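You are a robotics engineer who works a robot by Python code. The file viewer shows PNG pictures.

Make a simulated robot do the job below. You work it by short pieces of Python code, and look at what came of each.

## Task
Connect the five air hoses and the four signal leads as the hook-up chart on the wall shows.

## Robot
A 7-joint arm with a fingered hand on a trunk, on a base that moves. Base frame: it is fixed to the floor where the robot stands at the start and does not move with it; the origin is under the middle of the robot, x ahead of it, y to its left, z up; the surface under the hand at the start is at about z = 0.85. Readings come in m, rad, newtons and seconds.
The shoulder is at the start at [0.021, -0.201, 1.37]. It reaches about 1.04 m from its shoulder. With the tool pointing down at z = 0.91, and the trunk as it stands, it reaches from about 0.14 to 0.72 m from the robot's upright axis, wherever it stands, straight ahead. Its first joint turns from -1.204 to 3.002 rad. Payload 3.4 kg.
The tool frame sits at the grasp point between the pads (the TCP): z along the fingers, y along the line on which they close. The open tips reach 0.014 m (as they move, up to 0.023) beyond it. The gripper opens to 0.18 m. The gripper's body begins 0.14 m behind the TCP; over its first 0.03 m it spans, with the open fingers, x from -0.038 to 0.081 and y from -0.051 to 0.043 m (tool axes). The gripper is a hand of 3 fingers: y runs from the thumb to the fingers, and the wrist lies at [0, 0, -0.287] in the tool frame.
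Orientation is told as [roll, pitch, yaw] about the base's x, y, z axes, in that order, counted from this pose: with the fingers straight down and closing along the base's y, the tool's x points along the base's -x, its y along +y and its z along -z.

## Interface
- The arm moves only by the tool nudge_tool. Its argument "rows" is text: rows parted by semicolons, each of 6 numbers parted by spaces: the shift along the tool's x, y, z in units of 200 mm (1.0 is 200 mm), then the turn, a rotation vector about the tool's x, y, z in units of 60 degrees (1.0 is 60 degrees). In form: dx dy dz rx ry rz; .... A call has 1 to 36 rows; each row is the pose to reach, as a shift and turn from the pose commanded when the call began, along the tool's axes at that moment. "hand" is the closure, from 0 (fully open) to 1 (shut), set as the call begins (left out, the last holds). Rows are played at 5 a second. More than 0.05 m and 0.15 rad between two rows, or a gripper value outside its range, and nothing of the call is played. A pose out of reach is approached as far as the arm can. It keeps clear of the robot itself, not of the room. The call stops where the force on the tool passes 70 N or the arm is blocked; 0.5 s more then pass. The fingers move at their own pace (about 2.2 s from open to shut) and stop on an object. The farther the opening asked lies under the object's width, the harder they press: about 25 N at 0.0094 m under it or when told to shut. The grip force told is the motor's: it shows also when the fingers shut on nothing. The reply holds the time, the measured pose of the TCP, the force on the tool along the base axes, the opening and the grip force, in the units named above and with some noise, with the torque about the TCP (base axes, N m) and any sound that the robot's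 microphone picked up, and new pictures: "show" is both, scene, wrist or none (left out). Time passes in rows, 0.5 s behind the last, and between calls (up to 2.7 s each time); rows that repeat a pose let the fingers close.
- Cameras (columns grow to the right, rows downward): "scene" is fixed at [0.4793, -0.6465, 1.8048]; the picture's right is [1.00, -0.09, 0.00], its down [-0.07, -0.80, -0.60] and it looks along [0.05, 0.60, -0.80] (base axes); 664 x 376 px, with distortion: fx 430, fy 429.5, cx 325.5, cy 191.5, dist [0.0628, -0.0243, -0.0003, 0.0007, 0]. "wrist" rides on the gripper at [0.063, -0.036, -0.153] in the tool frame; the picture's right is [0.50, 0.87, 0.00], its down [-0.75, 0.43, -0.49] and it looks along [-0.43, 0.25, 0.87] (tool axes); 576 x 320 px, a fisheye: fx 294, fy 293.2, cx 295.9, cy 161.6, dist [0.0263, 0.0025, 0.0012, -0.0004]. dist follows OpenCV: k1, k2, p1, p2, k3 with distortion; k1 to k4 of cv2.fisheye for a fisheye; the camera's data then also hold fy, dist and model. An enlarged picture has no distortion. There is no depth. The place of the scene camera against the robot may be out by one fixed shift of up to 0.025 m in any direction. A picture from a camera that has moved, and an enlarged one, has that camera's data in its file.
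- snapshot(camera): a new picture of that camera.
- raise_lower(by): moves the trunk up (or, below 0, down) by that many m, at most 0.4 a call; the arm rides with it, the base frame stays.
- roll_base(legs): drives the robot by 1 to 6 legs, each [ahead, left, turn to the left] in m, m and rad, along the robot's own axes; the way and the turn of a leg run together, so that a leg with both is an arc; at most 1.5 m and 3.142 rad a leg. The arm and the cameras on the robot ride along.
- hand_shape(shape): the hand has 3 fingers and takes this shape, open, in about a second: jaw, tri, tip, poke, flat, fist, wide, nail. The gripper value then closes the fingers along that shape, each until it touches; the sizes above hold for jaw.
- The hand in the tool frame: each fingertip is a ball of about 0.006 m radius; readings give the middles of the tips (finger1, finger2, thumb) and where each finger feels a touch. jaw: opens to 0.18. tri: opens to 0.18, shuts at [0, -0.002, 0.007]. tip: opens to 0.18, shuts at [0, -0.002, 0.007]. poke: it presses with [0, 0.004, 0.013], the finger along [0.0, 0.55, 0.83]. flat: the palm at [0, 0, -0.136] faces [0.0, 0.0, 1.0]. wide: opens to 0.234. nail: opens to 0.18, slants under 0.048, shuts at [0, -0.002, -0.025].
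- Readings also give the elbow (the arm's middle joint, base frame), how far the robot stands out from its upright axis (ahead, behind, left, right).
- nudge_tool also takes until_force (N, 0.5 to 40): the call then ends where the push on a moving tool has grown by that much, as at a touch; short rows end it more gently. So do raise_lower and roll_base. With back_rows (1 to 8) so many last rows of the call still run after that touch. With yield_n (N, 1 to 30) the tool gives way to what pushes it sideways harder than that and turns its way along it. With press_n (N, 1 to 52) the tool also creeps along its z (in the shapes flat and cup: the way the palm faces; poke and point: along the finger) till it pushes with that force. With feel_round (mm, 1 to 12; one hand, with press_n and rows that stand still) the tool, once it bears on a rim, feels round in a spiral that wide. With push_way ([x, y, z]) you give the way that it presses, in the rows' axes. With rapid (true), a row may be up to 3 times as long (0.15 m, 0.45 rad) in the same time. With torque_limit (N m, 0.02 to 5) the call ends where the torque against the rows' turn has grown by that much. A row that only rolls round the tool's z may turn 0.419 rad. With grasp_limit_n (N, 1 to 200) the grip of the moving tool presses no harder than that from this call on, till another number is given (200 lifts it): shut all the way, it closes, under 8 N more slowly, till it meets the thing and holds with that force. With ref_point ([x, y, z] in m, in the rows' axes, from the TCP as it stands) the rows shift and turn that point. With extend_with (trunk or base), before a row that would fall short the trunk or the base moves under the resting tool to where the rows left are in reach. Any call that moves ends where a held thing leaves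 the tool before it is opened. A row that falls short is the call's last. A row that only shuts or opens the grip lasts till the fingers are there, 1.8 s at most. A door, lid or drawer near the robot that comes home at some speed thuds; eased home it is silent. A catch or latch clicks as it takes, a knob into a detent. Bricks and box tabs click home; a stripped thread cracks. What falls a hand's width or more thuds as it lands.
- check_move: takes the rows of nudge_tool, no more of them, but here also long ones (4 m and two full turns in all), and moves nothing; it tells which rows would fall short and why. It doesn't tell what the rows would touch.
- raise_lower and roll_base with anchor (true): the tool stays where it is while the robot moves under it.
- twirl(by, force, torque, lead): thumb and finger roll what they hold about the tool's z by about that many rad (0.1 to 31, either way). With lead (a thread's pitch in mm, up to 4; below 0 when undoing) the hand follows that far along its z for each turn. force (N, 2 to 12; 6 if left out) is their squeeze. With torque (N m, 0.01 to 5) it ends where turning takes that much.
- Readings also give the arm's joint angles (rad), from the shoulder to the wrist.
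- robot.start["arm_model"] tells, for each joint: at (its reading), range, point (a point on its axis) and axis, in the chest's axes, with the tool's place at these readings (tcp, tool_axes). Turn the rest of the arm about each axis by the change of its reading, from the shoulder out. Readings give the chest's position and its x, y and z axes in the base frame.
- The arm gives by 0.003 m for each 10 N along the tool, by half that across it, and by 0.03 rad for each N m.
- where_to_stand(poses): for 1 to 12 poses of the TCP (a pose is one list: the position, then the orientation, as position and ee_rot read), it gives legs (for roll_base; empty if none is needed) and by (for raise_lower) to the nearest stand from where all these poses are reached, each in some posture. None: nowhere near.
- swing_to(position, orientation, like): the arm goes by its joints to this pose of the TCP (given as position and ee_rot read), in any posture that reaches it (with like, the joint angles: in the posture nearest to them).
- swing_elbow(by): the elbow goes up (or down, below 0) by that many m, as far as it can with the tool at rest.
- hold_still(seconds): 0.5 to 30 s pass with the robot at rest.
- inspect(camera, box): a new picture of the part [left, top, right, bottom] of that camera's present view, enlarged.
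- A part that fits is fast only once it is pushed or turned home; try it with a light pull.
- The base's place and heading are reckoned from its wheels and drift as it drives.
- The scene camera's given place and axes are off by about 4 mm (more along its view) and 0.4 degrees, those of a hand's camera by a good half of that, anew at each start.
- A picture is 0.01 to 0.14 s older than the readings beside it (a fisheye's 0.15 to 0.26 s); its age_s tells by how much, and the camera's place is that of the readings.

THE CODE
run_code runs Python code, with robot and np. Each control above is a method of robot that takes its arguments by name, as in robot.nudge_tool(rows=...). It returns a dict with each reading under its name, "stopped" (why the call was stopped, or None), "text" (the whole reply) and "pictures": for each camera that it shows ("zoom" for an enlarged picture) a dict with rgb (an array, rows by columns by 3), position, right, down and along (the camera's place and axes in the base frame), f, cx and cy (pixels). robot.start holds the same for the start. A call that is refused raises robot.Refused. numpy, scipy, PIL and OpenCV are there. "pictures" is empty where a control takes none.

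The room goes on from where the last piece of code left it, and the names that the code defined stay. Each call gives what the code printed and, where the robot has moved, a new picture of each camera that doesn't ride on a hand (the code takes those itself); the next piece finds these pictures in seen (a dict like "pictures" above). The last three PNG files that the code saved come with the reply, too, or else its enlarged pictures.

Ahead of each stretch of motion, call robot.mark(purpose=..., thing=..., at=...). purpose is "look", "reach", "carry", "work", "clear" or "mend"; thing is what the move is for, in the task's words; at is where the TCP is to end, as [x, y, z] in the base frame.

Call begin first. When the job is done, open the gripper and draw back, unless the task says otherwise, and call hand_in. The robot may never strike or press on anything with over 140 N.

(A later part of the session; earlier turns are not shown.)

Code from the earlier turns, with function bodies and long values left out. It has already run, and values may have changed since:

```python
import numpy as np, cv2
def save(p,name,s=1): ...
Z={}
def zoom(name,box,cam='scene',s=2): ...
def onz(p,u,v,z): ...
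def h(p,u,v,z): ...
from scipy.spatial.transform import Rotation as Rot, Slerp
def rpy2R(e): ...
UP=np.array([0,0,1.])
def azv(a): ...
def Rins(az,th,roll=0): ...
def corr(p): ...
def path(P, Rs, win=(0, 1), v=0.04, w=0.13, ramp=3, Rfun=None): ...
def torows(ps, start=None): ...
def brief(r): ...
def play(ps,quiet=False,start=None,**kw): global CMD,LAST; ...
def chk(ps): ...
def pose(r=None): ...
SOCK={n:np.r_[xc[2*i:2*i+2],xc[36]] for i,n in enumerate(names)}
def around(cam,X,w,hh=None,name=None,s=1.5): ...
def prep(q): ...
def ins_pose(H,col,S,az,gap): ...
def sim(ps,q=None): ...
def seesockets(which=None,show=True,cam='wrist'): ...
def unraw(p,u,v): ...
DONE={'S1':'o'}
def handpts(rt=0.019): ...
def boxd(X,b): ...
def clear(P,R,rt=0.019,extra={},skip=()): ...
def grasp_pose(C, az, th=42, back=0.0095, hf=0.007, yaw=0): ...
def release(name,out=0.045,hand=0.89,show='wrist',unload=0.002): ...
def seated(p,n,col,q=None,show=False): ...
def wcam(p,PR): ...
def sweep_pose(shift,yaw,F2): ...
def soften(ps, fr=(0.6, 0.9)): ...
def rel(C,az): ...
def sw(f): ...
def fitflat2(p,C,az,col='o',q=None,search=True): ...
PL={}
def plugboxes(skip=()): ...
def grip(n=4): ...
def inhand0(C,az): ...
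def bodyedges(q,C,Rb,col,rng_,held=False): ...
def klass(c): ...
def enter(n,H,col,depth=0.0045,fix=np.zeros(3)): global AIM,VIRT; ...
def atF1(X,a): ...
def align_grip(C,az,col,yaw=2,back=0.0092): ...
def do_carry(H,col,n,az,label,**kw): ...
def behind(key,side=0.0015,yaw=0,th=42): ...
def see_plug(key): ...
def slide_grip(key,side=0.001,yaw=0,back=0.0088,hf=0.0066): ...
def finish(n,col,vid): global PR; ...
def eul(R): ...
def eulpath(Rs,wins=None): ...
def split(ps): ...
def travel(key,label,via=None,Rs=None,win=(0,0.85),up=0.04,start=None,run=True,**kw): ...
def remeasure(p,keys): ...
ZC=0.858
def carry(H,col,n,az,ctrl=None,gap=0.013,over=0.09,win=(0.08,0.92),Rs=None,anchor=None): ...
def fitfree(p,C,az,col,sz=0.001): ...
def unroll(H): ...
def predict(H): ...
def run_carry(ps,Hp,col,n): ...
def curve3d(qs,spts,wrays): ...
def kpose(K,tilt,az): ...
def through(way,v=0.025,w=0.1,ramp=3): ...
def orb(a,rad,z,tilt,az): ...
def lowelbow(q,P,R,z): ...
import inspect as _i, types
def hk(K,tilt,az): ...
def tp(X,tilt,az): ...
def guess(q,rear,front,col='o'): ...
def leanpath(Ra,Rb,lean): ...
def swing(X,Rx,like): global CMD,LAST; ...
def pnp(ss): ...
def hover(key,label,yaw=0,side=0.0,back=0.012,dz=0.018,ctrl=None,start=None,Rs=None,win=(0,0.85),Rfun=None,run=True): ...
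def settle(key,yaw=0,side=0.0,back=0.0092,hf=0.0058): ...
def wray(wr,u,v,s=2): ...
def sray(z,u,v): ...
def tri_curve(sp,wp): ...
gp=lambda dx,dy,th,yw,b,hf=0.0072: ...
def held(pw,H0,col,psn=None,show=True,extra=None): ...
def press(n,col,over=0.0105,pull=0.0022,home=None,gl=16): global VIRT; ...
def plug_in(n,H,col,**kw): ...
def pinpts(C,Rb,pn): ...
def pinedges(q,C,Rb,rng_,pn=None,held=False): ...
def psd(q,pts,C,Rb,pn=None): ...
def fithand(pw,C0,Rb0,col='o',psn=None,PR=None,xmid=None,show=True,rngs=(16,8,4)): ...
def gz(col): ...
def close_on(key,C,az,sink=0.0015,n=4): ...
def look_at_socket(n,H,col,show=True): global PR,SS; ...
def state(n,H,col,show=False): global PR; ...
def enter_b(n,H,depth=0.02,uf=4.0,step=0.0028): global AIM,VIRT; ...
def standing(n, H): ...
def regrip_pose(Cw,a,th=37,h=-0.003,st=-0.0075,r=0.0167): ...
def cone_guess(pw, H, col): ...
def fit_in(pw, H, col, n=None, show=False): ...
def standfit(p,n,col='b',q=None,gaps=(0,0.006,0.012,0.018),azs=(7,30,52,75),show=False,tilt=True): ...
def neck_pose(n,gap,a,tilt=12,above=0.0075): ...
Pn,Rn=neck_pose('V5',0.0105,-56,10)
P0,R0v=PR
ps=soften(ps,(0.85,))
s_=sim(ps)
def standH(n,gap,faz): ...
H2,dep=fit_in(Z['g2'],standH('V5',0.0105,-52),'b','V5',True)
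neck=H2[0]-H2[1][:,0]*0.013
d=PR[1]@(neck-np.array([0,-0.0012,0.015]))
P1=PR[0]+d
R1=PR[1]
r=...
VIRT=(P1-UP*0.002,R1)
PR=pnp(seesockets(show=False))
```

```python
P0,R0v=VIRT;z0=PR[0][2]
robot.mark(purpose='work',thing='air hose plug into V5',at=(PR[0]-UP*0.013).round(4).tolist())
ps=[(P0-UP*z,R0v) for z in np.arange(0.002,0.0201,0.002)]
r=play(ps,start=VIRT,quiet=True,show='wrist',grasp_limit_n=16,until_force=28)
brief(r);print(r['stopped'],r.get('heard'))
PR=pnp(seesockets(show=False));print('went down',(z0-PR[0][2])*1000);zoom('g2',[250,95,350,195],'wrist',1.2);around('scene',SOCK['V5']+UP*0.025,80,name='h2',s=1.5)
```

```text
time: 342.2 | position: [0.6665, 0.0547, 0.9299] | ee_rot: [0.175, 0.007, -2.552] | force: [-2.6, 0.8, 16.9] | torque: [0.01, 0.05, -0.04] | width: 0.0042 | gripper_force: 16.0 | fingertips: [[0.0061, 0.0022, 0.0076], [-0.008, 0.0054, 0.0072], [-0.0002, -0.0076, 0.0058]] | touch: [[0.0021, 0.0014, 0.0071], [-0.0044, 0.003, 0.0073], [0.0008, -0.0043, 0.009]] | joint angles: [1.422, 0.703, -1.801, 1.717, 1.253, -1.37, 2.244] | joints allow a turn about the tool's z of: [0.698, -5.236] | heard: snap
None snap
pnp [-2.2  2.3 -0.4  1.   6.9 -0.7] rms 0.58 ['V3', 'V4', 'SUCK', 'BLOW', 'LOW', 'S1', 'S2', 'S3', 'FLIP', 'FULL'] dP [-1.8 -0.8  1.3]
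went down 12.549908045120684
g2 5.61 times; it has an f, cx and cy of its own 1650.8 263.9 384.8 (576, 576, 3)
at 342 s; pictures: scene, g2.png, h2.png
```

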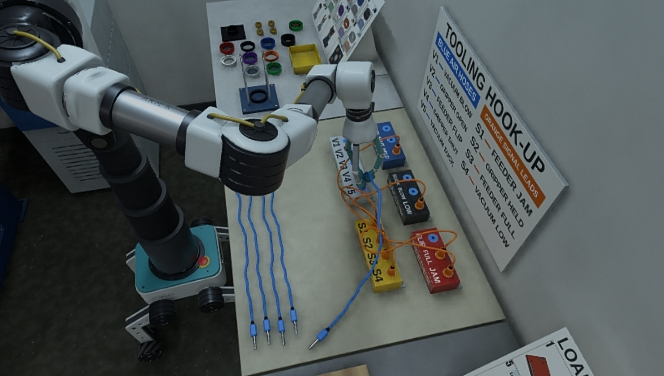

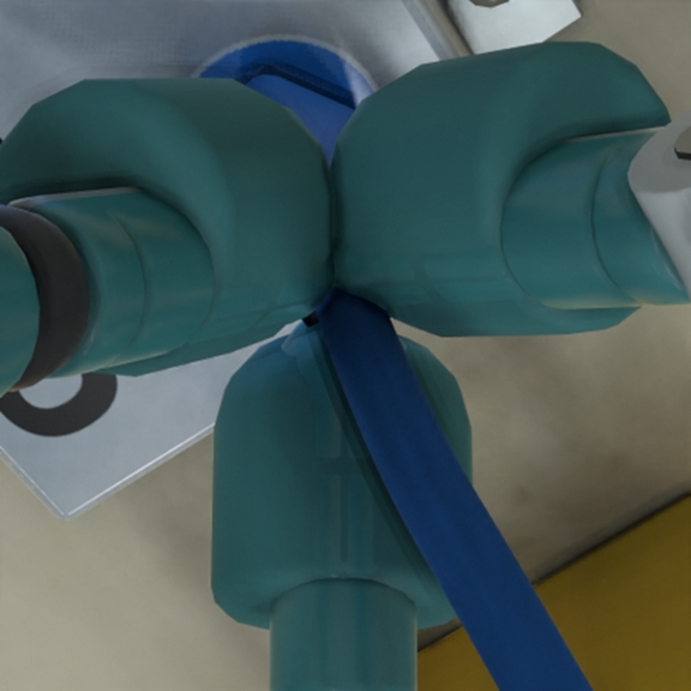

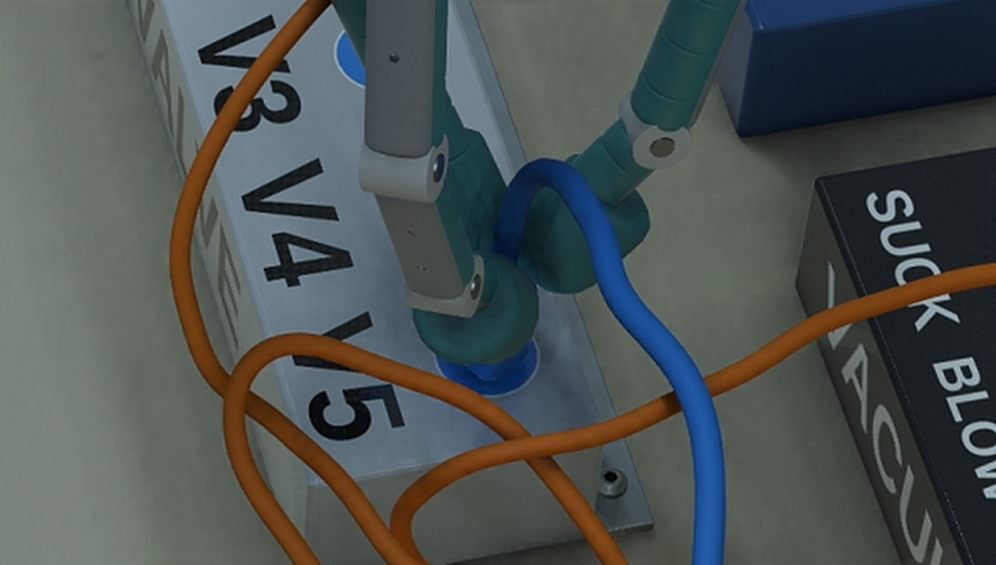

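```python
Pv=P0-UP*0.020;z1=PR[0][2]
robot.mark(purpose='work',thing='light pull on the plug in V5',at=(PR[0]+UP*0.002).round(4).tolist())
r=play([(Pv+UP*z,R0v) for z in (0.004,0.0075,0.0098,0.0098)],start=(Pv,R0v),quiet=True,show='wrist');brief(r)
PR=pnp(seesockets(show=False));print('came up',(PR[0][2]-z1)*1000)
zoom('z1',[300,165,450,290],'scene',2);save(r['pictures']['wrist'],'w.png',2)
```

```text
time: 343.1 | position: [0.6651, 0.0535, 0.9316] | ee_rot: [0.172, 0.002, -2.553] | force: [-0.5, 1.2, 2.7] | torque: [0.01, -0.02, 0.02] | width: 0.0044 | gripper_force: 15.7 | fingertips: [[0.0061, 0.0022, 0.0076], [-0.008, 0.0054, 0.0072], [-0.0002, -0.0076, 0.0058]] | touch: [[0.0029, 0.0013, 0.0079], [-0.0045, 0.0026, 0.0075], [0.0002, -0.0027, 0.0079]] | joint angles: [1.426, 0.707, -1.798, 1.726, 1.257, -1.379, 2.246] | joints allow a turn about the tool's z of: [0.698, -5.236]
pnp [-2.1  1.7  0.8  0.3  8.3  1.2] rms 0.68 ['V3', 'V4', 'SUCK', 'BLOW', 'LOW', 'S1', 'S2', 'S3', 'FLIP', 'FULL'] dP [-1.4 -1.4  0.2]
came up 0.9214591534126848
z1 3.02 times; it has an f, cx and cy of its own 1297.8 183.6 79.8 (377, 664, 3)
at 343 s; pictures: scene, z1.png, w.png
```

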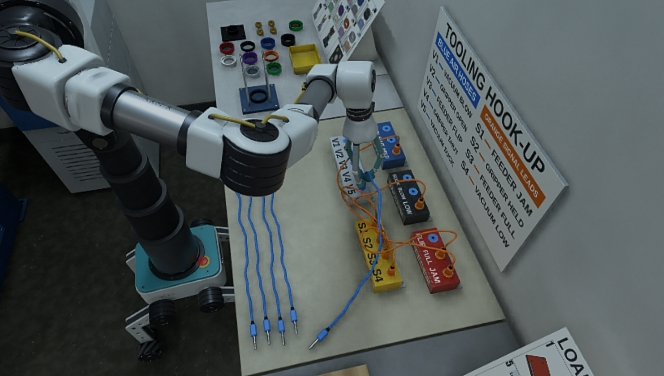

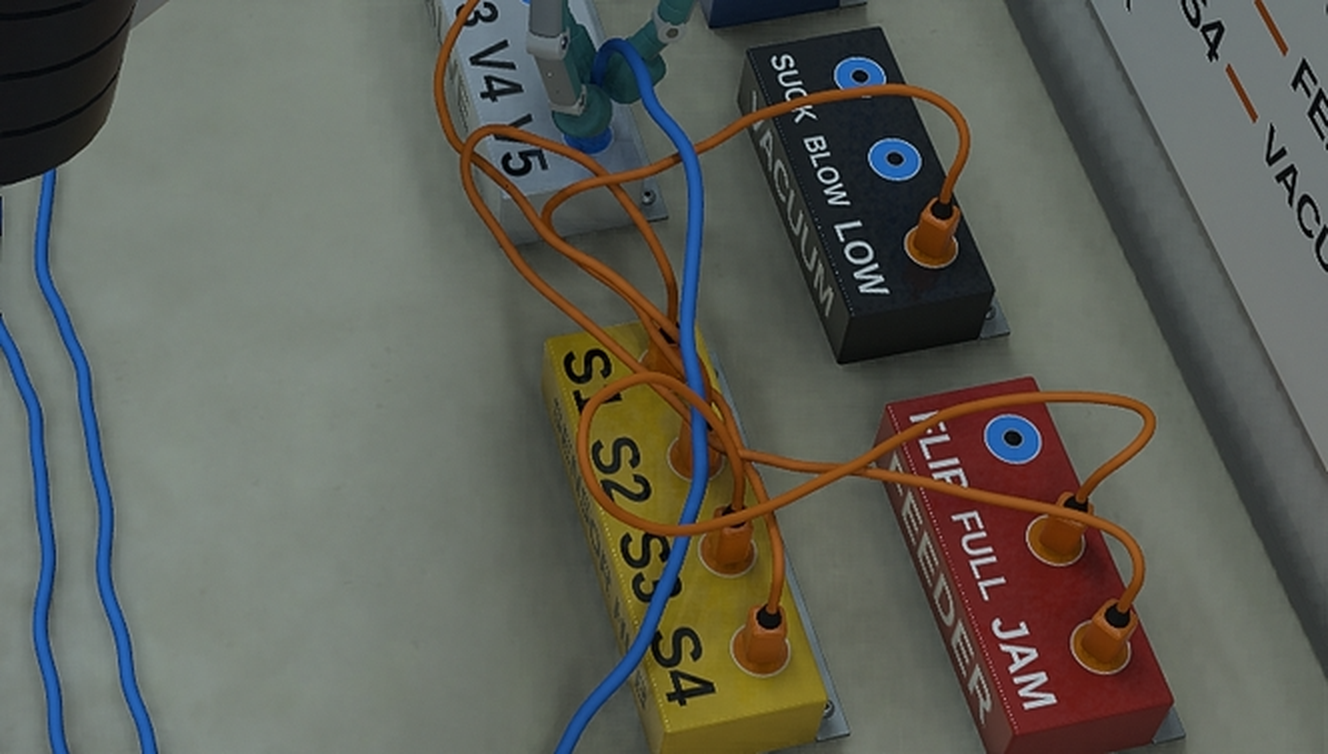

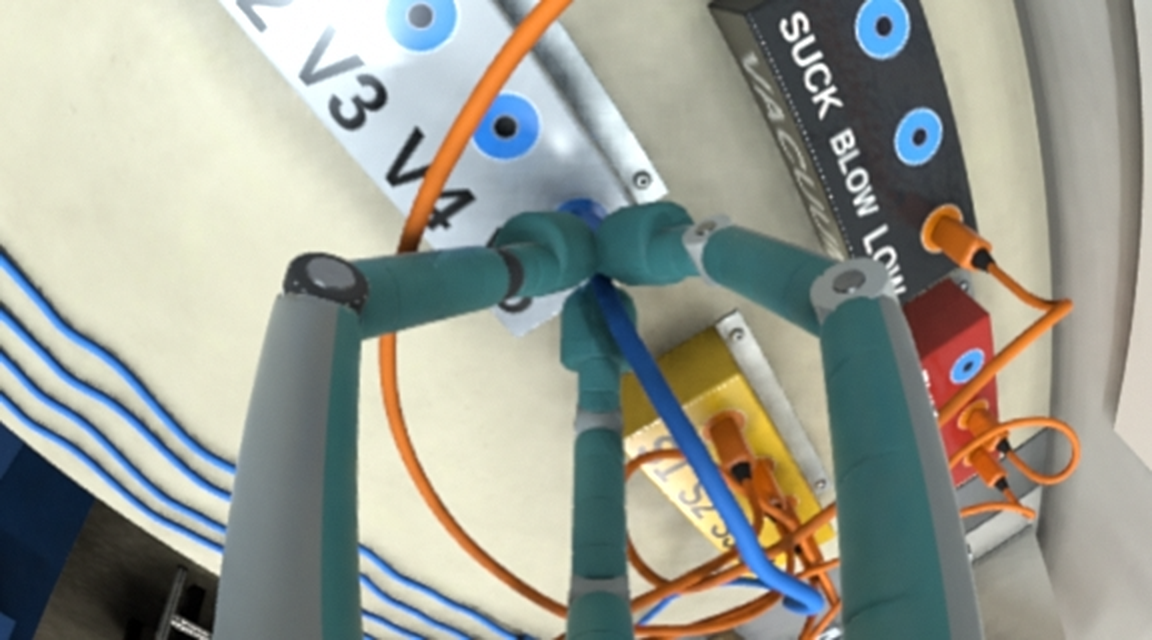

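```python
zoom('z2',[345,200,425,262],'scene',2);zoom('z3',[335,172,415,217],'scene',2);zoom('g3',[290,215,450,320],'wrist',2)
```

```text
z2 6.08 times; it has an f, cx and cy of its own 2612.5 -28.4 -51.6 (377, 664, 3)
z3 8.33 times; it has an f, cx and cy of its own 3583.4 -79.5 163.3 (377, 664, 3)
g3 2.97 times; it has an f, cx and cy of its own 873.5 18.9 -79.6 (576, 576, 3)
at 343 s; pictures: z2.png, z3.png, g3.png
```

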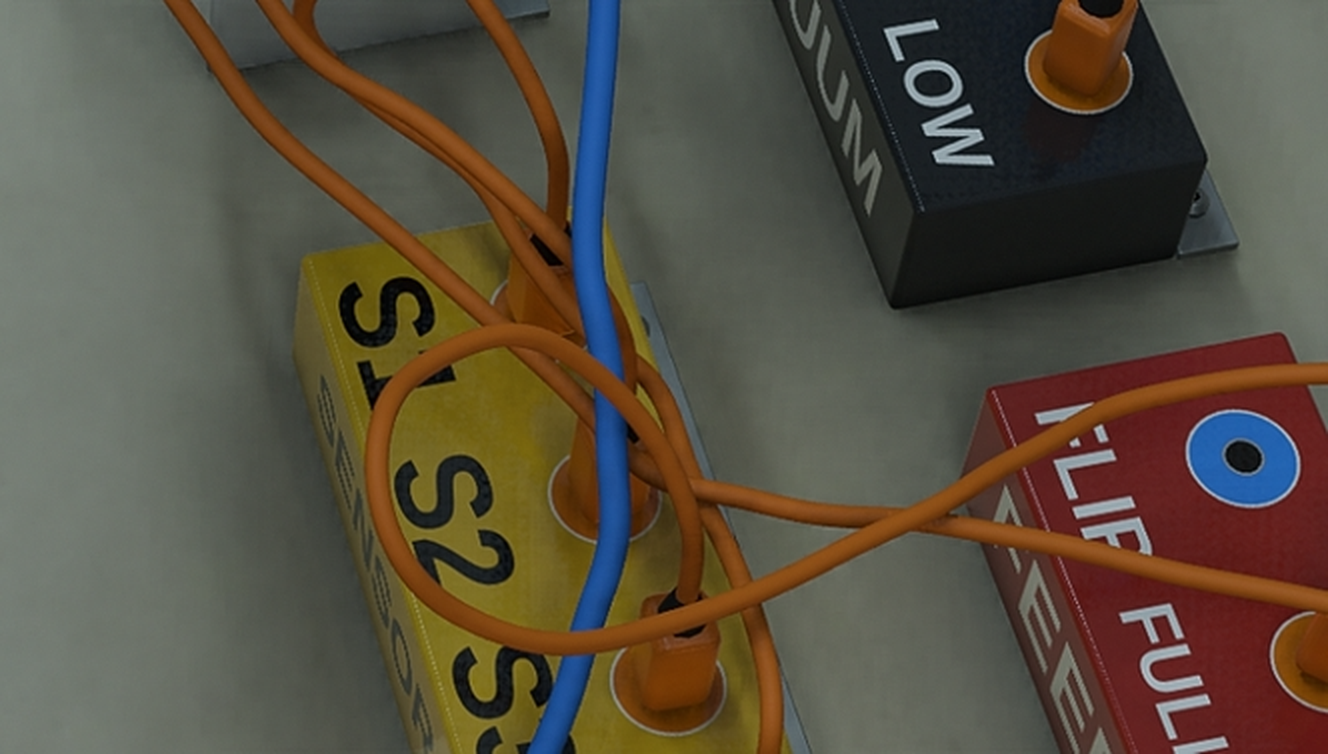

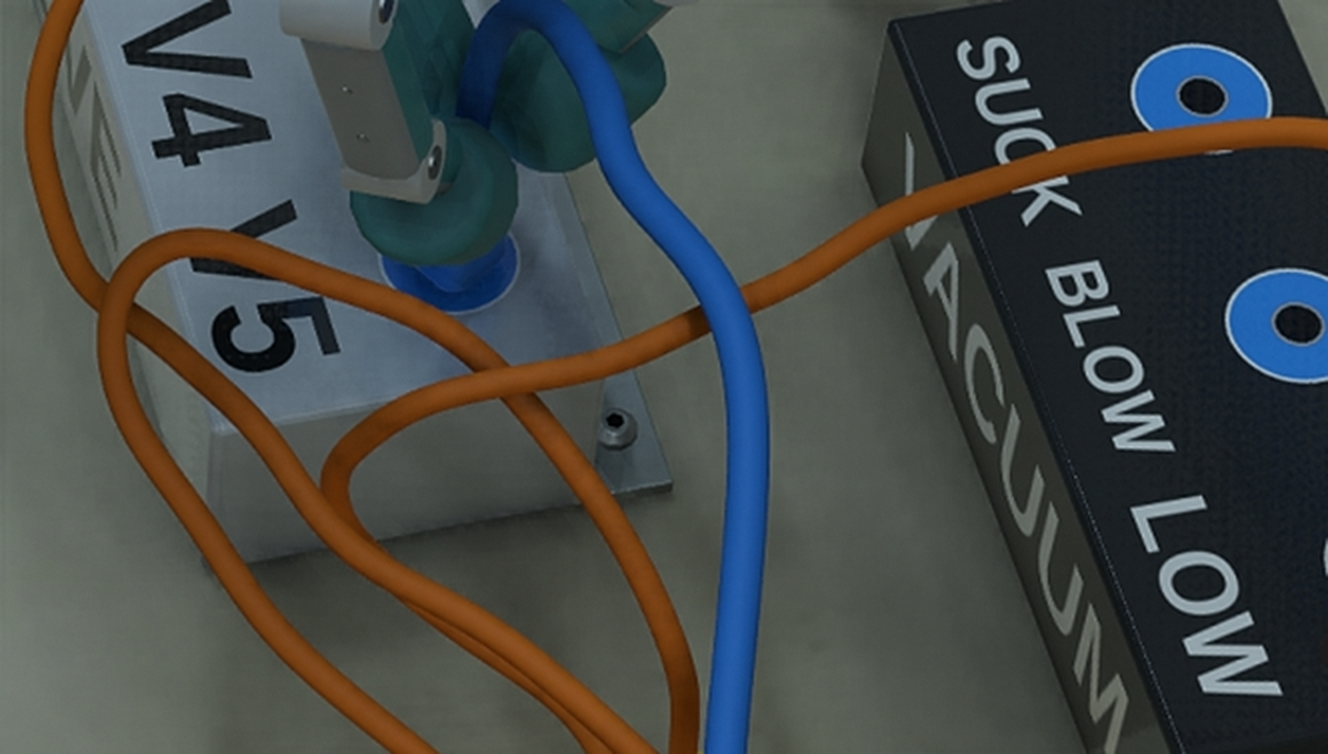

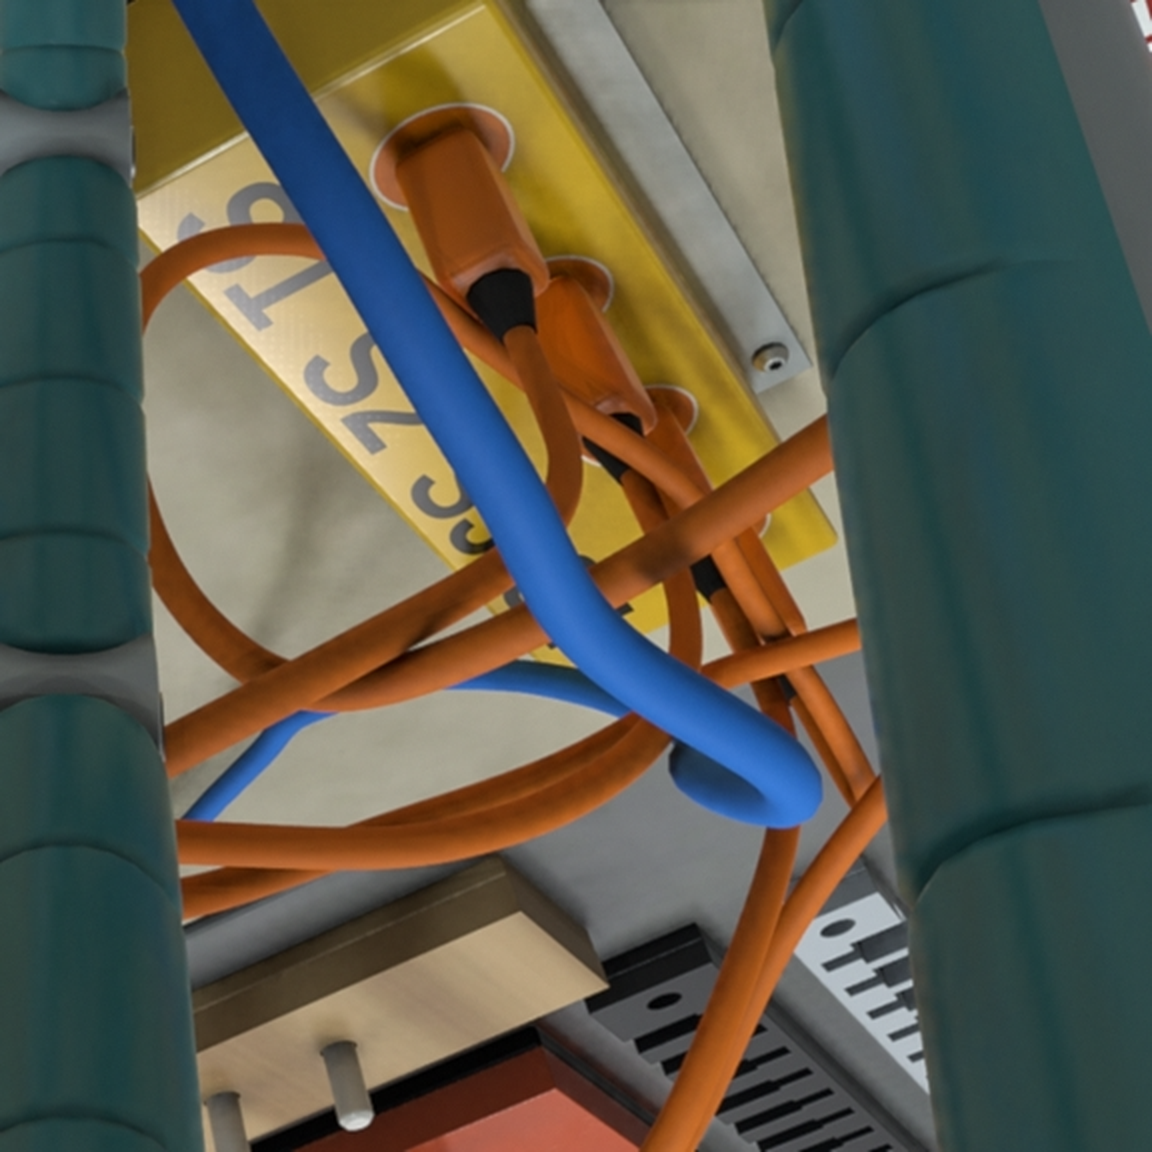

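```python
Pv2=Pv+UP*0.0098;z1=PR[0][2]
r=play([(Pv2+UP*z,R0v) for z in (0.003,0.0045,0.0045,0.0045)],start=(Pv2,R0v),quiet=True,show='wrist');brief(r)
PR=pnp(seesockets(show=False));print('came up',(PR[0][2]-z1)*1000)
zoom('z1',[290,312,360,352],'scene',1.5);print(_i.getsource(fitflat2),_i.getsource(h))
```

```text
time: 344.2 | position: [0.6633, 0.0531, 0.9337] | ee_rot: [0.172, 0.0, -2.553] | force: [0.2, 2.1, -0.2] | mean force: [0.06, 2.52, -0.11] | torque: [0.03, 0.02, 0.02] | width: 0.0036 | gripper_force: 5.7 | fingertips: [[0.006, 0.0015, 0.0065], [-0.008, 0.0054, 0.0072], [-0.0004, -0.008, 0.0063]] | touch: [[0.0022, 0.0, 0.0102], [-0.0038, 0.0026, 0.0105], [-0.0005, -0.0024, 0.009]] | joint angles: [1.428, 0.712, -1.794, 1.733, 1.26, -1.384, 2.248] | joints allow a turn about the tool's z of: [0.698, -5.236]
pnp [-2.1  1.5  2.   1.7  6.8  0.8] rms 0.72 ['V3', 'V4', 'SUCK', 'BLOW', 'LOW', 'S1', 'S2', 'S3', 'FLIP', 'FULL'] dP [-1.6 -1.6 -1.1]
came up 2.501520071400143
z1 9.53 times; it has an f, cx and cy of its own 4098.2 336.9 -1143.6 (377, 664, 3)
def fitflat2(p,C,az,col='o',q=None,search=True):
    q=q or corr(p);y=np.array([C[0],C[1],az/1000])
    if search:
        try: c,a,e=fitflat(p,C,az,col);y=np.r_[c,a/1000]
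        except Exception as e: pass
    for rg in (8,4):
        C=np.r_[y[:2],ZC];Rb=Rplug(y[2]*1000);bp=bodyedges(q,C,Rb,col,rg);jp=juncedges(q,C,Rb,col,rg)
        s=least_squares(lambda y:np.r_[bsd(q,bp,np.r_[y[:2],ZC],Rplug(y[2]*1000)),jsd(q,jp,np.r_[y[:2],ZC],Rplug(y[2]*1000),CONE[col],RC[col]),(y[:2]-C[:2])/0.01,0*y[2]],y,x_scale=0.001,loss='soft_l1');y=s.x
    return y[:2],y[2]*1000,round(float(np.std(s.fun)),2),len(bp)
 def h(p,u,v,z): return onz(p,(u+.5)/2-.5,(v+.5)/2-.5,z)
at 344 s; pictures: scene, z1.png
```

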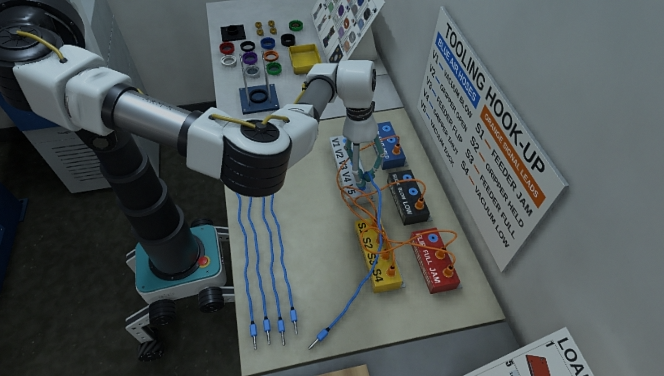

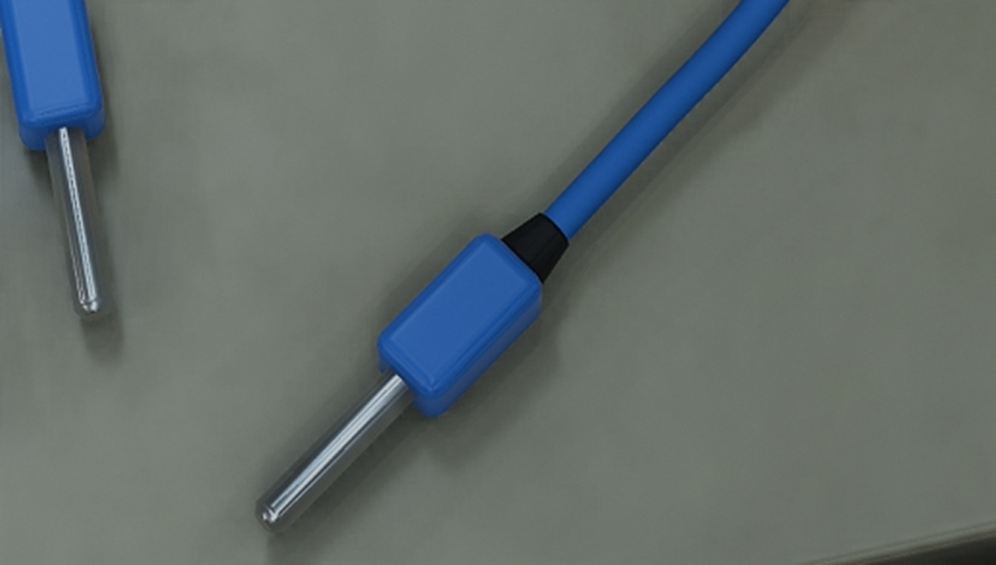

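```python
Pv3=Pv2+UP*0.0045;z1=PR[0][2]
r=play([(Pv3+UP*z,R0v) for z in (0,0,0.002,0.004,0.004,0.004)],start=(Pv3,R0v),quiet=True,show='wrist',hand=1.0,grasp_limit_n=14);brief(r)
PR=pnp(seesockets(show=False));print('came up',(PR[0][2]-z1)*1000)
q=corr(Z['z1']);c=onz(q,460/1.5,322/1.5,ZC);t=onz(q,270/1.5,515/1.5,ZC-0.002);az=np.degrees(np.arctan2(*(t-c)[1::-1]));print(c,az)
PL['B5n']=(c[:2],az,'b');remeasure(Z['z1'],['B5n'])
zoom('g2',[250,95,350,195],'wrist',1.2);around('scene',SOCK['V5']+UP*0.025,80,name='h2',s=1.5)
```

```text
time: 345.6 | position: [0.6661, 0.0526, 0.9355] | ee_rot: [0.171, 0.0, -2.553] | force: [-1.4, 2.4, -2.0] | mean force: [-0.81, 2.12, -1.31] | torque: [-0.01, -0.01, 0.0] | width: 0.0025 | gripper_force: 4.7 | fingertips: [[0.006, 0.0015, 0.0065], [-0.0079, 0.0041, 0.0078], [-0.0004, -0.008, 0.0063]] | touch: [-, -, [0.0, -0.0034, 0.0115]] | joint angles: [1.456, 0.714, -1.817, 1.742, 1.278, -1.377, 2.251] | joints allow a turn about the tool's z of: [0.698, -5.236]
pnp [-3.1  2.3  1.2  1.   4.9  1.3] rms 0.68 ['V3', 'V4', 'V5', 'SUCK', 'BLOW', 'LOW', 'S1', 'S2', 'S3', 'FLIP', 'FULL'] dP [-3.1 -1.2 -0.1]
came up 1.6187518822745606
[ 0.5212 -0.3219  0.858 ] -140.6827099579454
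B5n [ 0.521  -0.3223] -139.9 0.31 87 moved [-0.2 -0.4]
g2 5.61 times; it has an f, cx and cy of its own 1650.8 263.9 384.8 (576, 576, 3)
at 346 s; pictures: scene, g2.png, h2.png
```

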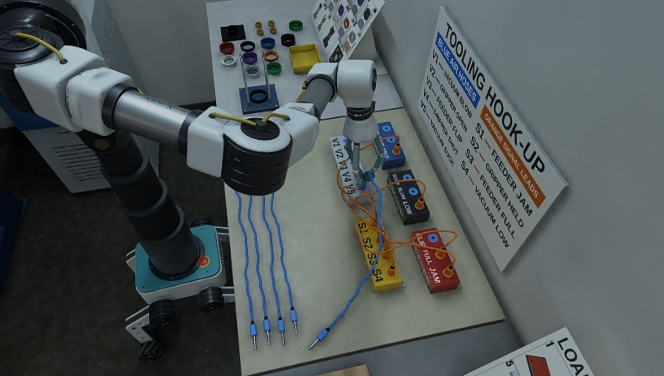

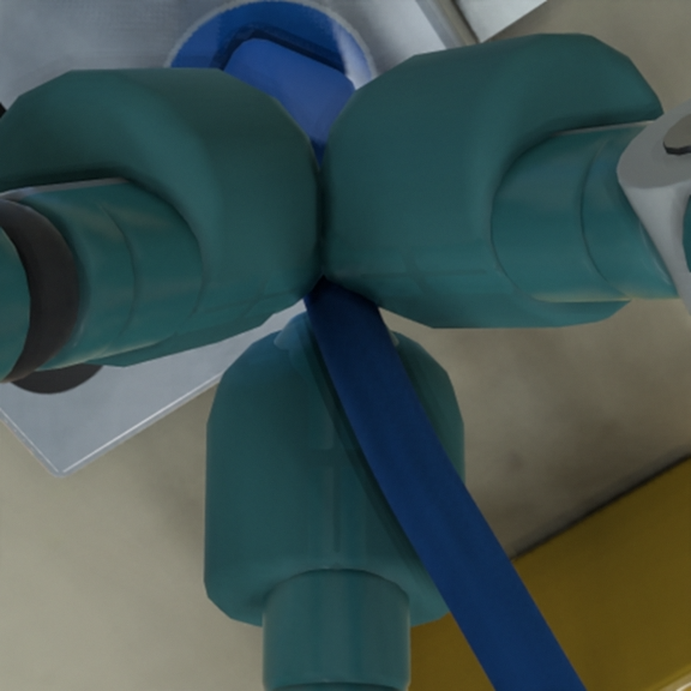

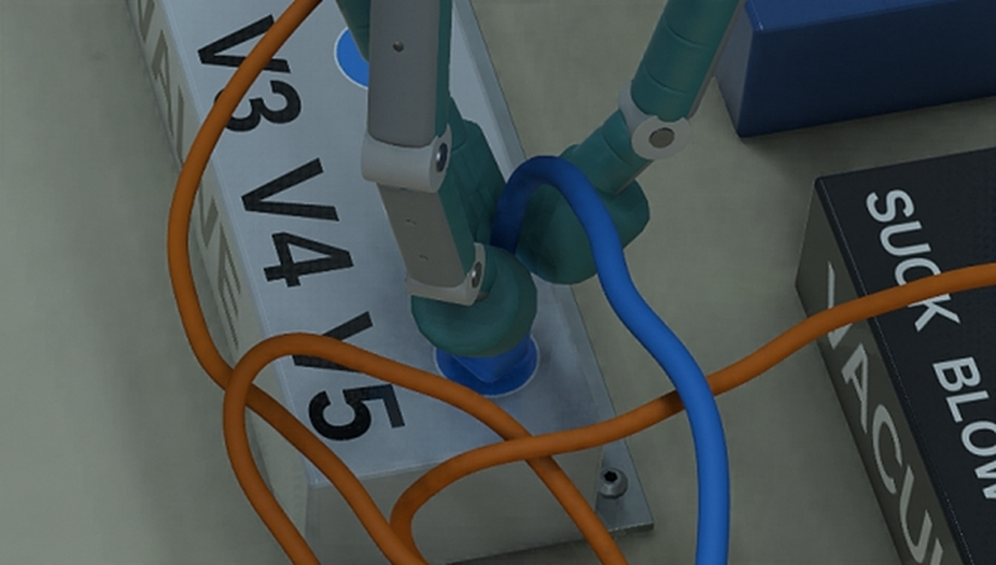

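```python
DONE['V5']='b'
C,az,col=PL['B5n']
for th in (42,50):
  for yaw in (0,12,20):
    G,RG=grasp_pose(C,az,th,back=0.012,hf=0.0066,yaw=yaw);G1=G+UP*0.018
    p0,Ra=PR;p1=p0+UP*0.05+azv(110)*0.025
    ps=path([p1,p1+UP*0.13,np.array([0.52,-0.1,1.16]),G1+UP*0.16,G1+UP*0.06,G1],None,win=(0.05,0.85),v=0.045,w=0.14,ramp=3,Rfun=eulpath([Ra,RG]))
    s_=sim(ps);print(th,yaw,len(ps),s_[-1].round(2),'maxq6',s_[:,5].max().round(2),min(clear(*x,0.019,plugboxes(['B5n'])) for x in ps),'body',(G-RG[:,2]*0.22).round(3))
print(robot.start['arm_model'])
```

```text
42 0 20 [ 1.28  0.87 -1.94  1.2   1.47 -1.78 -0.14  0.    0.39 -0.24  1.28] maxq6 -1.47 (np.float64(46.0), 'plug S4') body [ 0.654 -0.21   1.017]
42 12 21 [ 1.3   0.92 -1.98  1.4   1.35 -1.75 -0.16  0.    0.38 -0.26  1.29] maxq6 -1.47 (np.float64(43.5), 'B4n') body [ 0.63  -0.186  1.017]
42 20 22 [ 1.32  0.96 -2.02  1.52  1.25 -1.73 -0.18  0.    0.37 -0.27  1.29] maxq6 -1.47 (np.float64(39.4), 'B4n') body [ 0.611 -0.174  1.017]
50 0 19 [ 1.32  0.99 -1.92  1.36  1.46 -1.69 -0.1   0.    0.36 -0.28  1.3 ] maxq6 -1.47 (np.float64(47.7), 'B4n') body [ 0.636 -0.225  1.038]
50 12 20 [ 1.33  1.03 -1.96  1.52  1.34 -1.66 -0.16  0.    0.35 -0.29  1.3 ] maxq6 -1.47 (np.float64(43.7), 'B4n') body [ 0.615 -0.205  1.038]
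50 20 21 [ 1.34  1.06 -1.99  1.61  1.25 -1.64 -0.2   0.    0.35 -0.3   1.31] maxq6 -1.47 (np.float64(39.8), 'B4n') body [ 0.599 -0.194  1.038]
{'at': [1.12609, 1.73852, -0.90478, 2.15932, 1.75091, -1.7188, -1.11404], 'range': [[-1.15192, 2.96706], [-0.40143, 2.56563], [-2.56563, 2.56563], [0.03491, 2.51327], [-2.86234, 2.86234], [-2.00713, 2.00713], [-3.00197, 3.00197]], 'point': [[0.0185, -0.1175, 0.0013], [0.0185, -0.1924, 0.0018], [0.0011, -0.3062, 0.0108], [-0.0085, -0.5758, 0.039], [0.1054, -0.5545, 0.0616], [0.3489, -0.508, 0.0975], [0.3491, -0.5087, 0.0425]], 'axis': [[0.0, -1.0, 0.0063], [-0.4292, -0.0056, -0.9032], [-0.1508, -0.9855, 0.0778], [-0.2127, 0.1092, 0.971], [0.8867, 0.4391, 0.1449], [0.442, -0.8969, 0.0132], [0.0036, -0.013, -0.9999]], 'slides': [False, False, False, False, False, False, False], 'tcp': [0.35, -0.5117, -0.1897], 'tool_axes': [[-1.0, -0.0011, -0.0035], [-0.001, 0.9999, -0.013], [0.0036, -0.013, -0.9999]]}
at 346 s; pictures: none, as the robot has not moved
```

```python
src=_i.getsource(hover).replace("run=True):","run=True,th=42,pre=[]):").replace("az,42,back","az,th,back").replace("p0,Ra=start or pose()","p0,Ra=pre[-1] if pre else (start or pose())").replace("ps=soften(ps,(0.8,))","ps=pre+soften(ps,(0.8,))").replace("cl=[clear(*x,0.019,plugboxes([key])) for x in ps]","cl=[clear(*x,0.019,plugboxes([key])) for x in ps[len(pre):]]")
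SRC=globals().get('SRC',{});SRC['hover']=src;exec(src)
src=_i.getsource(settle).replace("hf=0.0058):","hf=0.0058,th=42):").replace("az,42,back","az,th,back");SRC['settle']=src;exec(src)
def off_neck(away,start=None):
    P,R=start or PR;w=azv(away)
    return [(P,R),(P+UP*0.004,R),(P+UP*0.016+w*0.005,R),(P+UP*0.034+w*0.016,R),(P+UP*0.058+w*0.024,R)]
pre=off_neck(110);p1=pre[-1][0];C,az,col=PL['B5n'];G1=np.r_[C,0.885]
ok=hover('B5n','free plug of the V5 air hose',yaw=14,th=46,pre=pre,start=PR,ctrl=[p1+UP*0.13,np.array([0.52,-0.1,1.17]),G1+UP*0.17],win=(0.05,0.85));print(ok)
```

```text
27 min clearance (np.float64(42.6), 'B4n')
[0.4, 0.3, -0.1] None [1.36, 0.977, -2.012, 1.513, 1.339, -1.712, -0.134] [0.3653, -0.2778, 1.3019] None None
g1 3.66 times; it has an f, cx and cy of its own 1076.2 271.5 334.2 (576, 576, 3)
moved [-0.4 -0.3] az -140.5 rms 0.51 80 [[-9.7, -17.7, 27.9], [-17.3, 14.1, 28.3], [6.8, 2.3, 48.8]]
True
at 352 s; pictures: scene, w.png, g1.png
```

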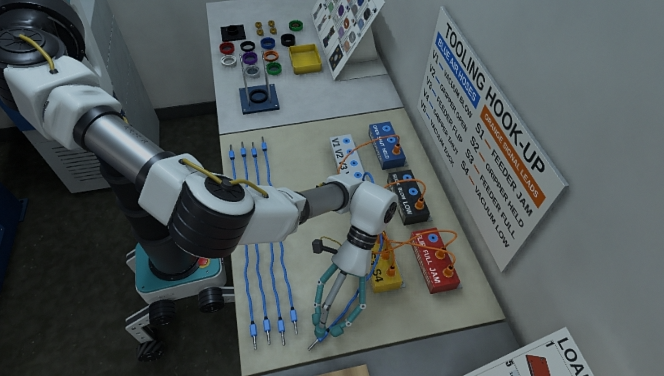

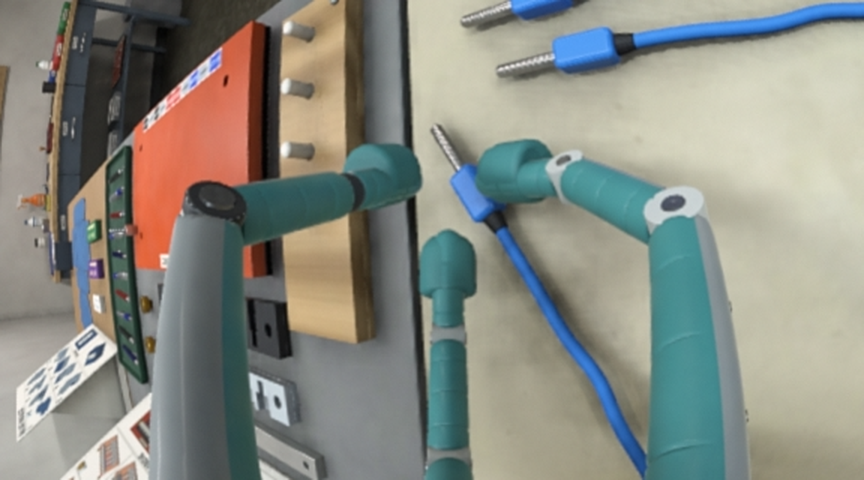

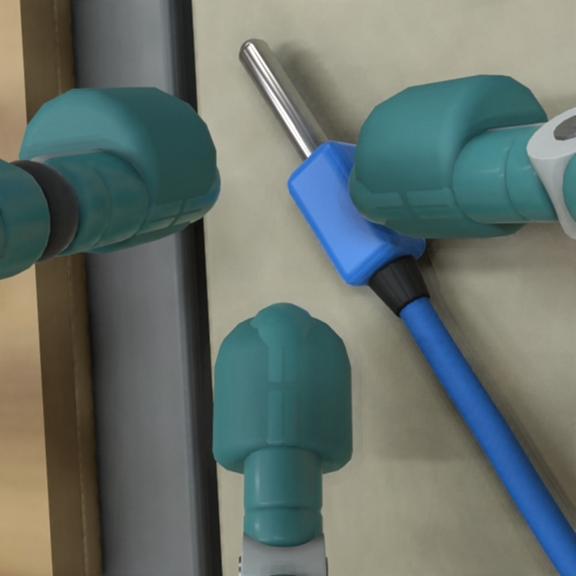

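```python
H=settle('B5n',yaw=10,th=45,back=0.0075,hf=0.0056)
zoom('z1',[320,160,460,290],'scene',1.5)
```

```text
g1 4.27 times; it has an f, cx and cy of its own 1255.4 269.0 340.8 (576, 576, 3)
flank [[-5.0, -16.3, 6.2], [-10.3, 14.3, 6.4], [12.0, 2.1, 26.9]] az -140.6 0.52 147 [[0.014, 0.0117, 0.0139], [-0.0138, 0.013, 0.0142], None] [-0.6, -0.4, 1.3]
grip 6.8 0.0127 [0.1, -0.4, 0.6] [[0.0108, 0.0049, 0.0066], [-0.011, 0.0053, 0.0075], [-0.0001, -0.0084, 0.0064]] [[0.0071, 0.005, 0.0074], [-0.0068, 0.0045, 0.0065], [-0.0002, -0.0059, 0.0096]]
g2 5.28 times; it has an f, cx and cy of its own 1553.3 306.5 476.9 (576, 576, 3)
C [ 1.7 -0.4 11.3] th 42.3 yaw 6.7 roll 1.9 tip [  6.7 -29.1  42.9] rms 0.52 65 57 29 150
depth votes [2.2 2.6 2.9] -> 2.7 C [ 0.8  0.4 13.7] tips [[-7.1, -10.9, 1.8], [-9.2, 10.8, 0.2], [0.4, 1.3, 11.4]]
z1 2.90 times; it has an f, cx and cy of its own 1247.8 146.0 91.3 (377, 664, 3)
at 355 s; pictures: scene, g2.png, ov.png, z1.png
```

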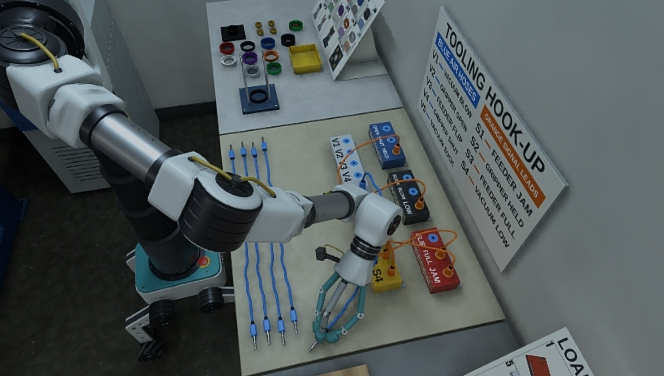

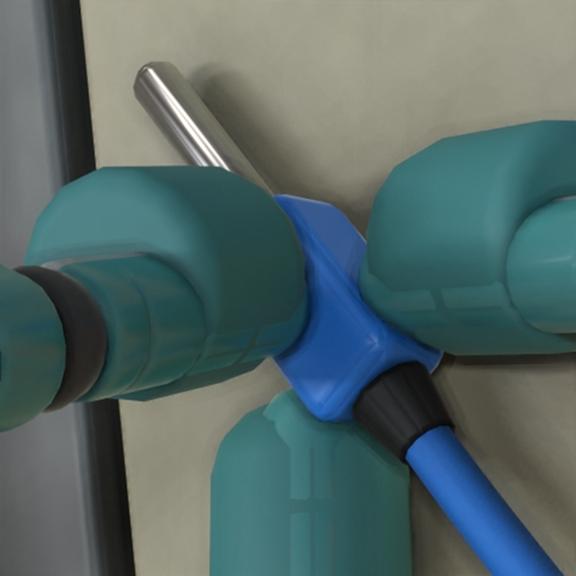

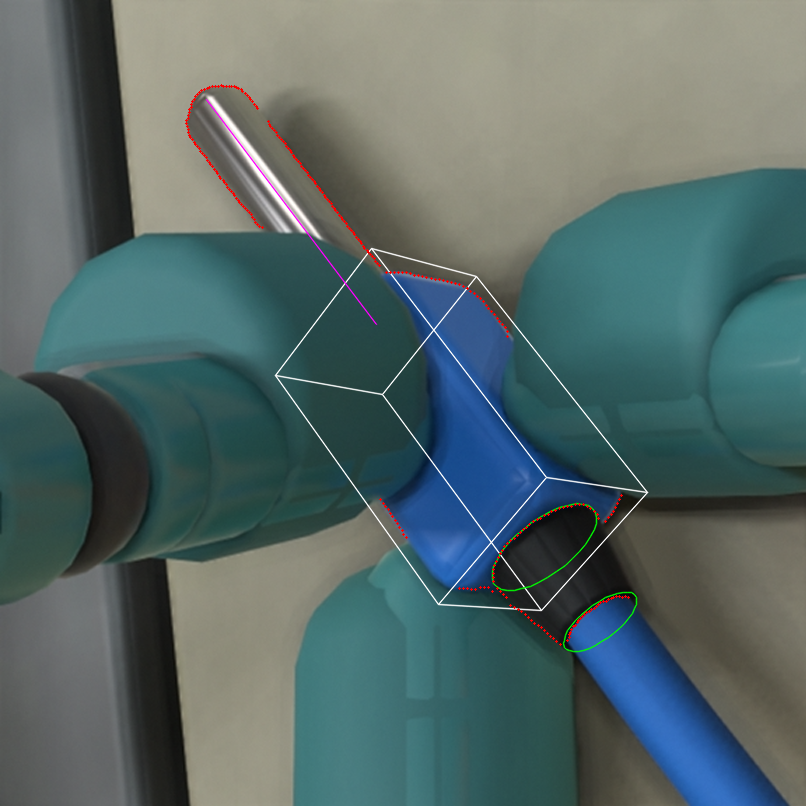

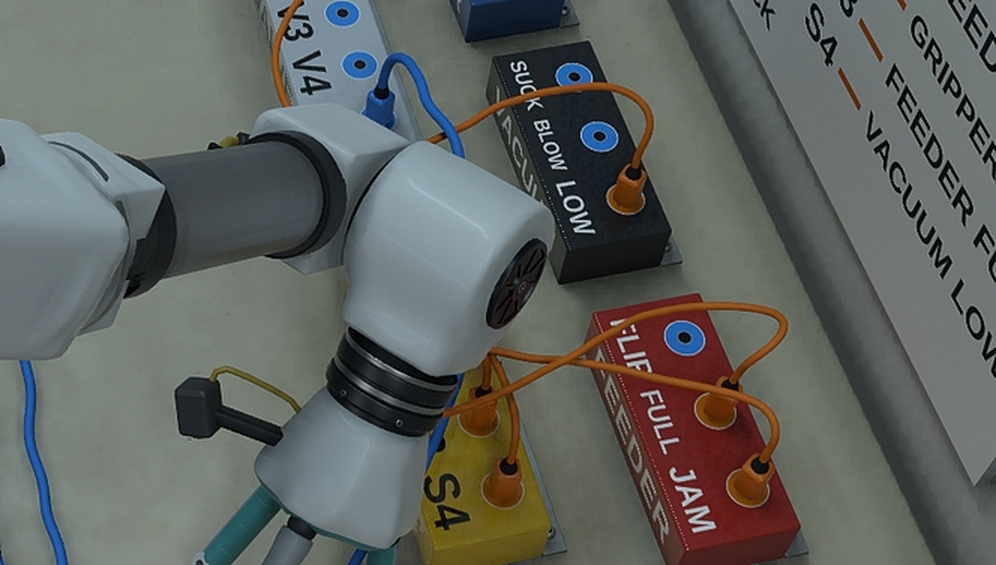

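```python
def predb(H,th=44):
    # expected seat of a hose plug in the hand after the carry
    H1=unroll((H[0]+np.array([0,0.001,0.001]),H[1]));p=H1[1][:,0];t0=np.degrees(np.arctan2(-p[1],p[2]))
    return H1[0],Rot.from_rotvec([np.radians(th-t0),0,0]).as_matrix()@H1[1]
Hp=predb(H);print(Hp[1][:,0],H[1][:,0])
Pi,Ri=ins_pose(Hp,'b',SOCK['SUCK'],45,0.014);p0,Ra=pose();print(np.degrees(eul(Ra)),np.degrees(eul(Ri)),Pi)
def RE(r,p,y): return rpy2R(np.radians([r,p,y]))
e0=np.degrees(eul(Ra));e1=np.degrees(eul(Ri))
def mixR(f): return RE(*(e0+(e1-e0)*f))
way=[(p0,Ra),(p0+np.array([-0.008,0.012,0.035]),mixR(0.02)),(np.array([0.485,-0.235,0.975]),mixR(0.12)),(np.array([0.475,-0.10,1.07]),mixR(0.3)),(np.array([0.55,0.055,1.135]),mixR(0.52)),(np.array([0.68,0.12,1.14]),mixR(0.8)),(Pi+np.array([-0.012,0.012,0.115]),mixR(0.97)),(Pi+UP*0.045,Ri),(Pi,Ri)]
ps=soften(through(way,v=0.036,w=0.13),(0.85,));chk(ps);s_=sim(ps)
print(np.c_[s_[:,[3,5,6,10]],[x[0] for x in ps],[np.linalg.norm(x[0]-SOCK['V5']-UP*0.035) for x in ps],[clear(*x,0.011)[0] for x in ps]].round(2))
```

```text
[ 0.1163 -0.6899  0.7145] [ 0.1163 -0.6687  0.7344]
[-45.073   -0.1074 -40.0159] [ 44.      -6.6783 -45.    ] [0.7839 0.064  0.9585]
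28 every row is in reach
fingertips at the last pose, as now bent (base frame): [[0.784, 0.078, 0.954], [0.799, 0.062, 0.957], [0.784, 0.062, 0.947]]
[[  1.42  -1.68  -0.14   1.3    0.52  -0.32   0.88   0.4   59.7 ]
 [  1.51  -1.71  -0.1    1.31   0.52  -0.31   0.9    0.39  72.6 ]
 [  1.66  -1.75  -0.04   1.33   0.51  -0.29   0.93   0.37  92.  ]
 [  1.8   -1.78   0.03   1.34   0.5   -0.27   0.95   0.36 115.6 ]
 [  1.92  -1.8    0.1    1.35   0.49  -0.24   0.97   0.34 138.2 ]
 [  2.02  -1.81   0.17   1.36   0.48  -0.21   0.99   0.33 157.9 ]
 [  2.1   -1.81   0.24   1.36   0.47  -0.18   1.01   0.31 175.5 ]
 [  2.17  -1.81   0.3    1.37   0.47  -0.15   1.04   0.3  192.2 ]
 [  2.22  -1.8    0.36   1.38   0.47  -0.12   1.06   0.29 204.8 ]
 [  2.25  -1.78   0.42   1.38   0.48  -0.09   1.07   0.28 213.  ]
 [  2.27  -1.76   0.47   1.39   0.48  -0.06   1.09   0.27 221.5 ]
 [  2.26  -1.73   0.51   1.4    0.5   -0.03   1.1    0.26 229.3 ]
 [  2.25  -1.69   0.54   1.4    0.51  -0.     1.12   0.25 223.6 ]
 [  2.23  -1.65   0.56   1.41   0.53   0.03   1.13   0.24 218.1 ]
 [  2.2   -1.6    0.57   1.41   0.55   0.06   1.14   0.24 215.  ]
 [  2.17  -1.53   0.58   1.41   0.58   0.08   1.14   0.23 212.9 ]
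 [  2.14  -1.45   0.57   1.4    0.61   0.1    1.15   0.23 212.  ]
 [  2.12  -1.35   0.56   1.39   0.64   0.12   1.15   0.23 198.7 ]
 [  2.08  -1.23   0.52   1.38   0.67   0.12   1.14   0.23 166.5 ]
 [  2.03  -1.1    0.48   1.37   0.71   0.11   1.13   0.22 136.2 ]
 [  1.98  -0.96   0.43   1.35   0.74   0.1    1.12   0.21 110.8 ]
 [  1.92  -0.82   0.39   1.34   0.76   0.09   1.09   0.2   90.9 ]
 [  1.86  -0.71   0.37   1.33   0.78   0.07   1.06   0.18  78.  ]
 [  1.81  -0.61   0.38   1.31   0.78   0.07   1.03   0.16  72.7 ]
 [  1.76  -0.54   0.4    1.29   0.78   0.06   0.99   0.14  71.3 ]
 [  1.72  -0.5    0.41   1.28   0.78   0.06   0.97   0.13  57.5 ]
 [  1.7   -0.49   0.42   1.28   0.78   0.06   0.96   0.13  47.3 ]
 [  1.7   -0.48   0.42   1.28   0.78   0.06   0.96   0.12  45.5 ]]
at 355 s; pictures: scene
```

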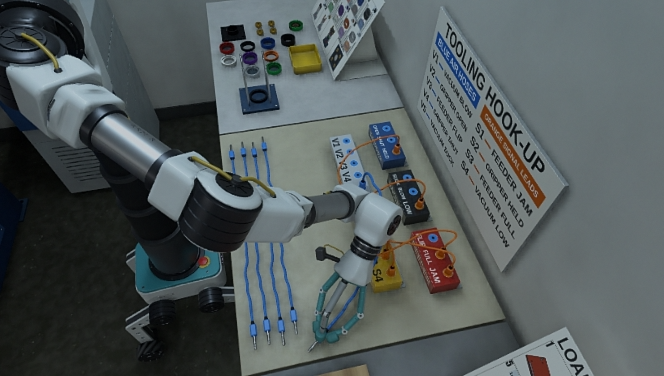

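```python
wayA=way[:3]+[(np.array([0.478,-0.075,1.085]),mixR(0.34))]
ps=through(wayA,v=0.036,w=0.13)
robot.mark(purpose='carry',thing='air hose plug to SUCK',at=(Pi-UP*0.044).round(4).tolist())
r=play(ps,show='wrist');save(r['pictures']['wrist'],'w.png',1.5);zoom('z1',[270,110,470,290],'scene',2);gz('b')
```

```text
time: 357.7 | position: [0.4782, -0.0726, 1.0838] | ee_rot: [-0.262, -0.038, -0.731] | force: [-0.4, 0.0, -1.0] | torque: [0.01, 0.03, 0.01] | width: 0.0117 | gripper_force: 6.8 | fingertips: [[0.0116, 0.0062, 0.007], [-0.0107, 0.0063, 0.0064], [0.0007, -0.008, 0.0055]] | touch: [[0.0068, 0.0056, 0.0072], [-0.0069, 0.0063, 0.0053], [0.0004, -0.0026, 0.0094]] | joint angles: [1.688, 1.143, -1.705, 2.283, 1.667, -1.772, 0.48] | joints allow a turn about the tool's z of: [2.443, -3.316]
  n 12 err [ 0.8347  3.9906 -2.5582] [-0.0643  0.1443 -0.0527] stopped None
z1 2.10 times; it has an f, cx and cy of its own 902.1 239.6 170.4 (377, 664, 3)
g2 5.28 times; it has an f, cx and cy of its own 1553.3 306.5 476.9 (576, 576, 3)
at 358 s; pictures: scene, w.png, z1.png, g2.png
```

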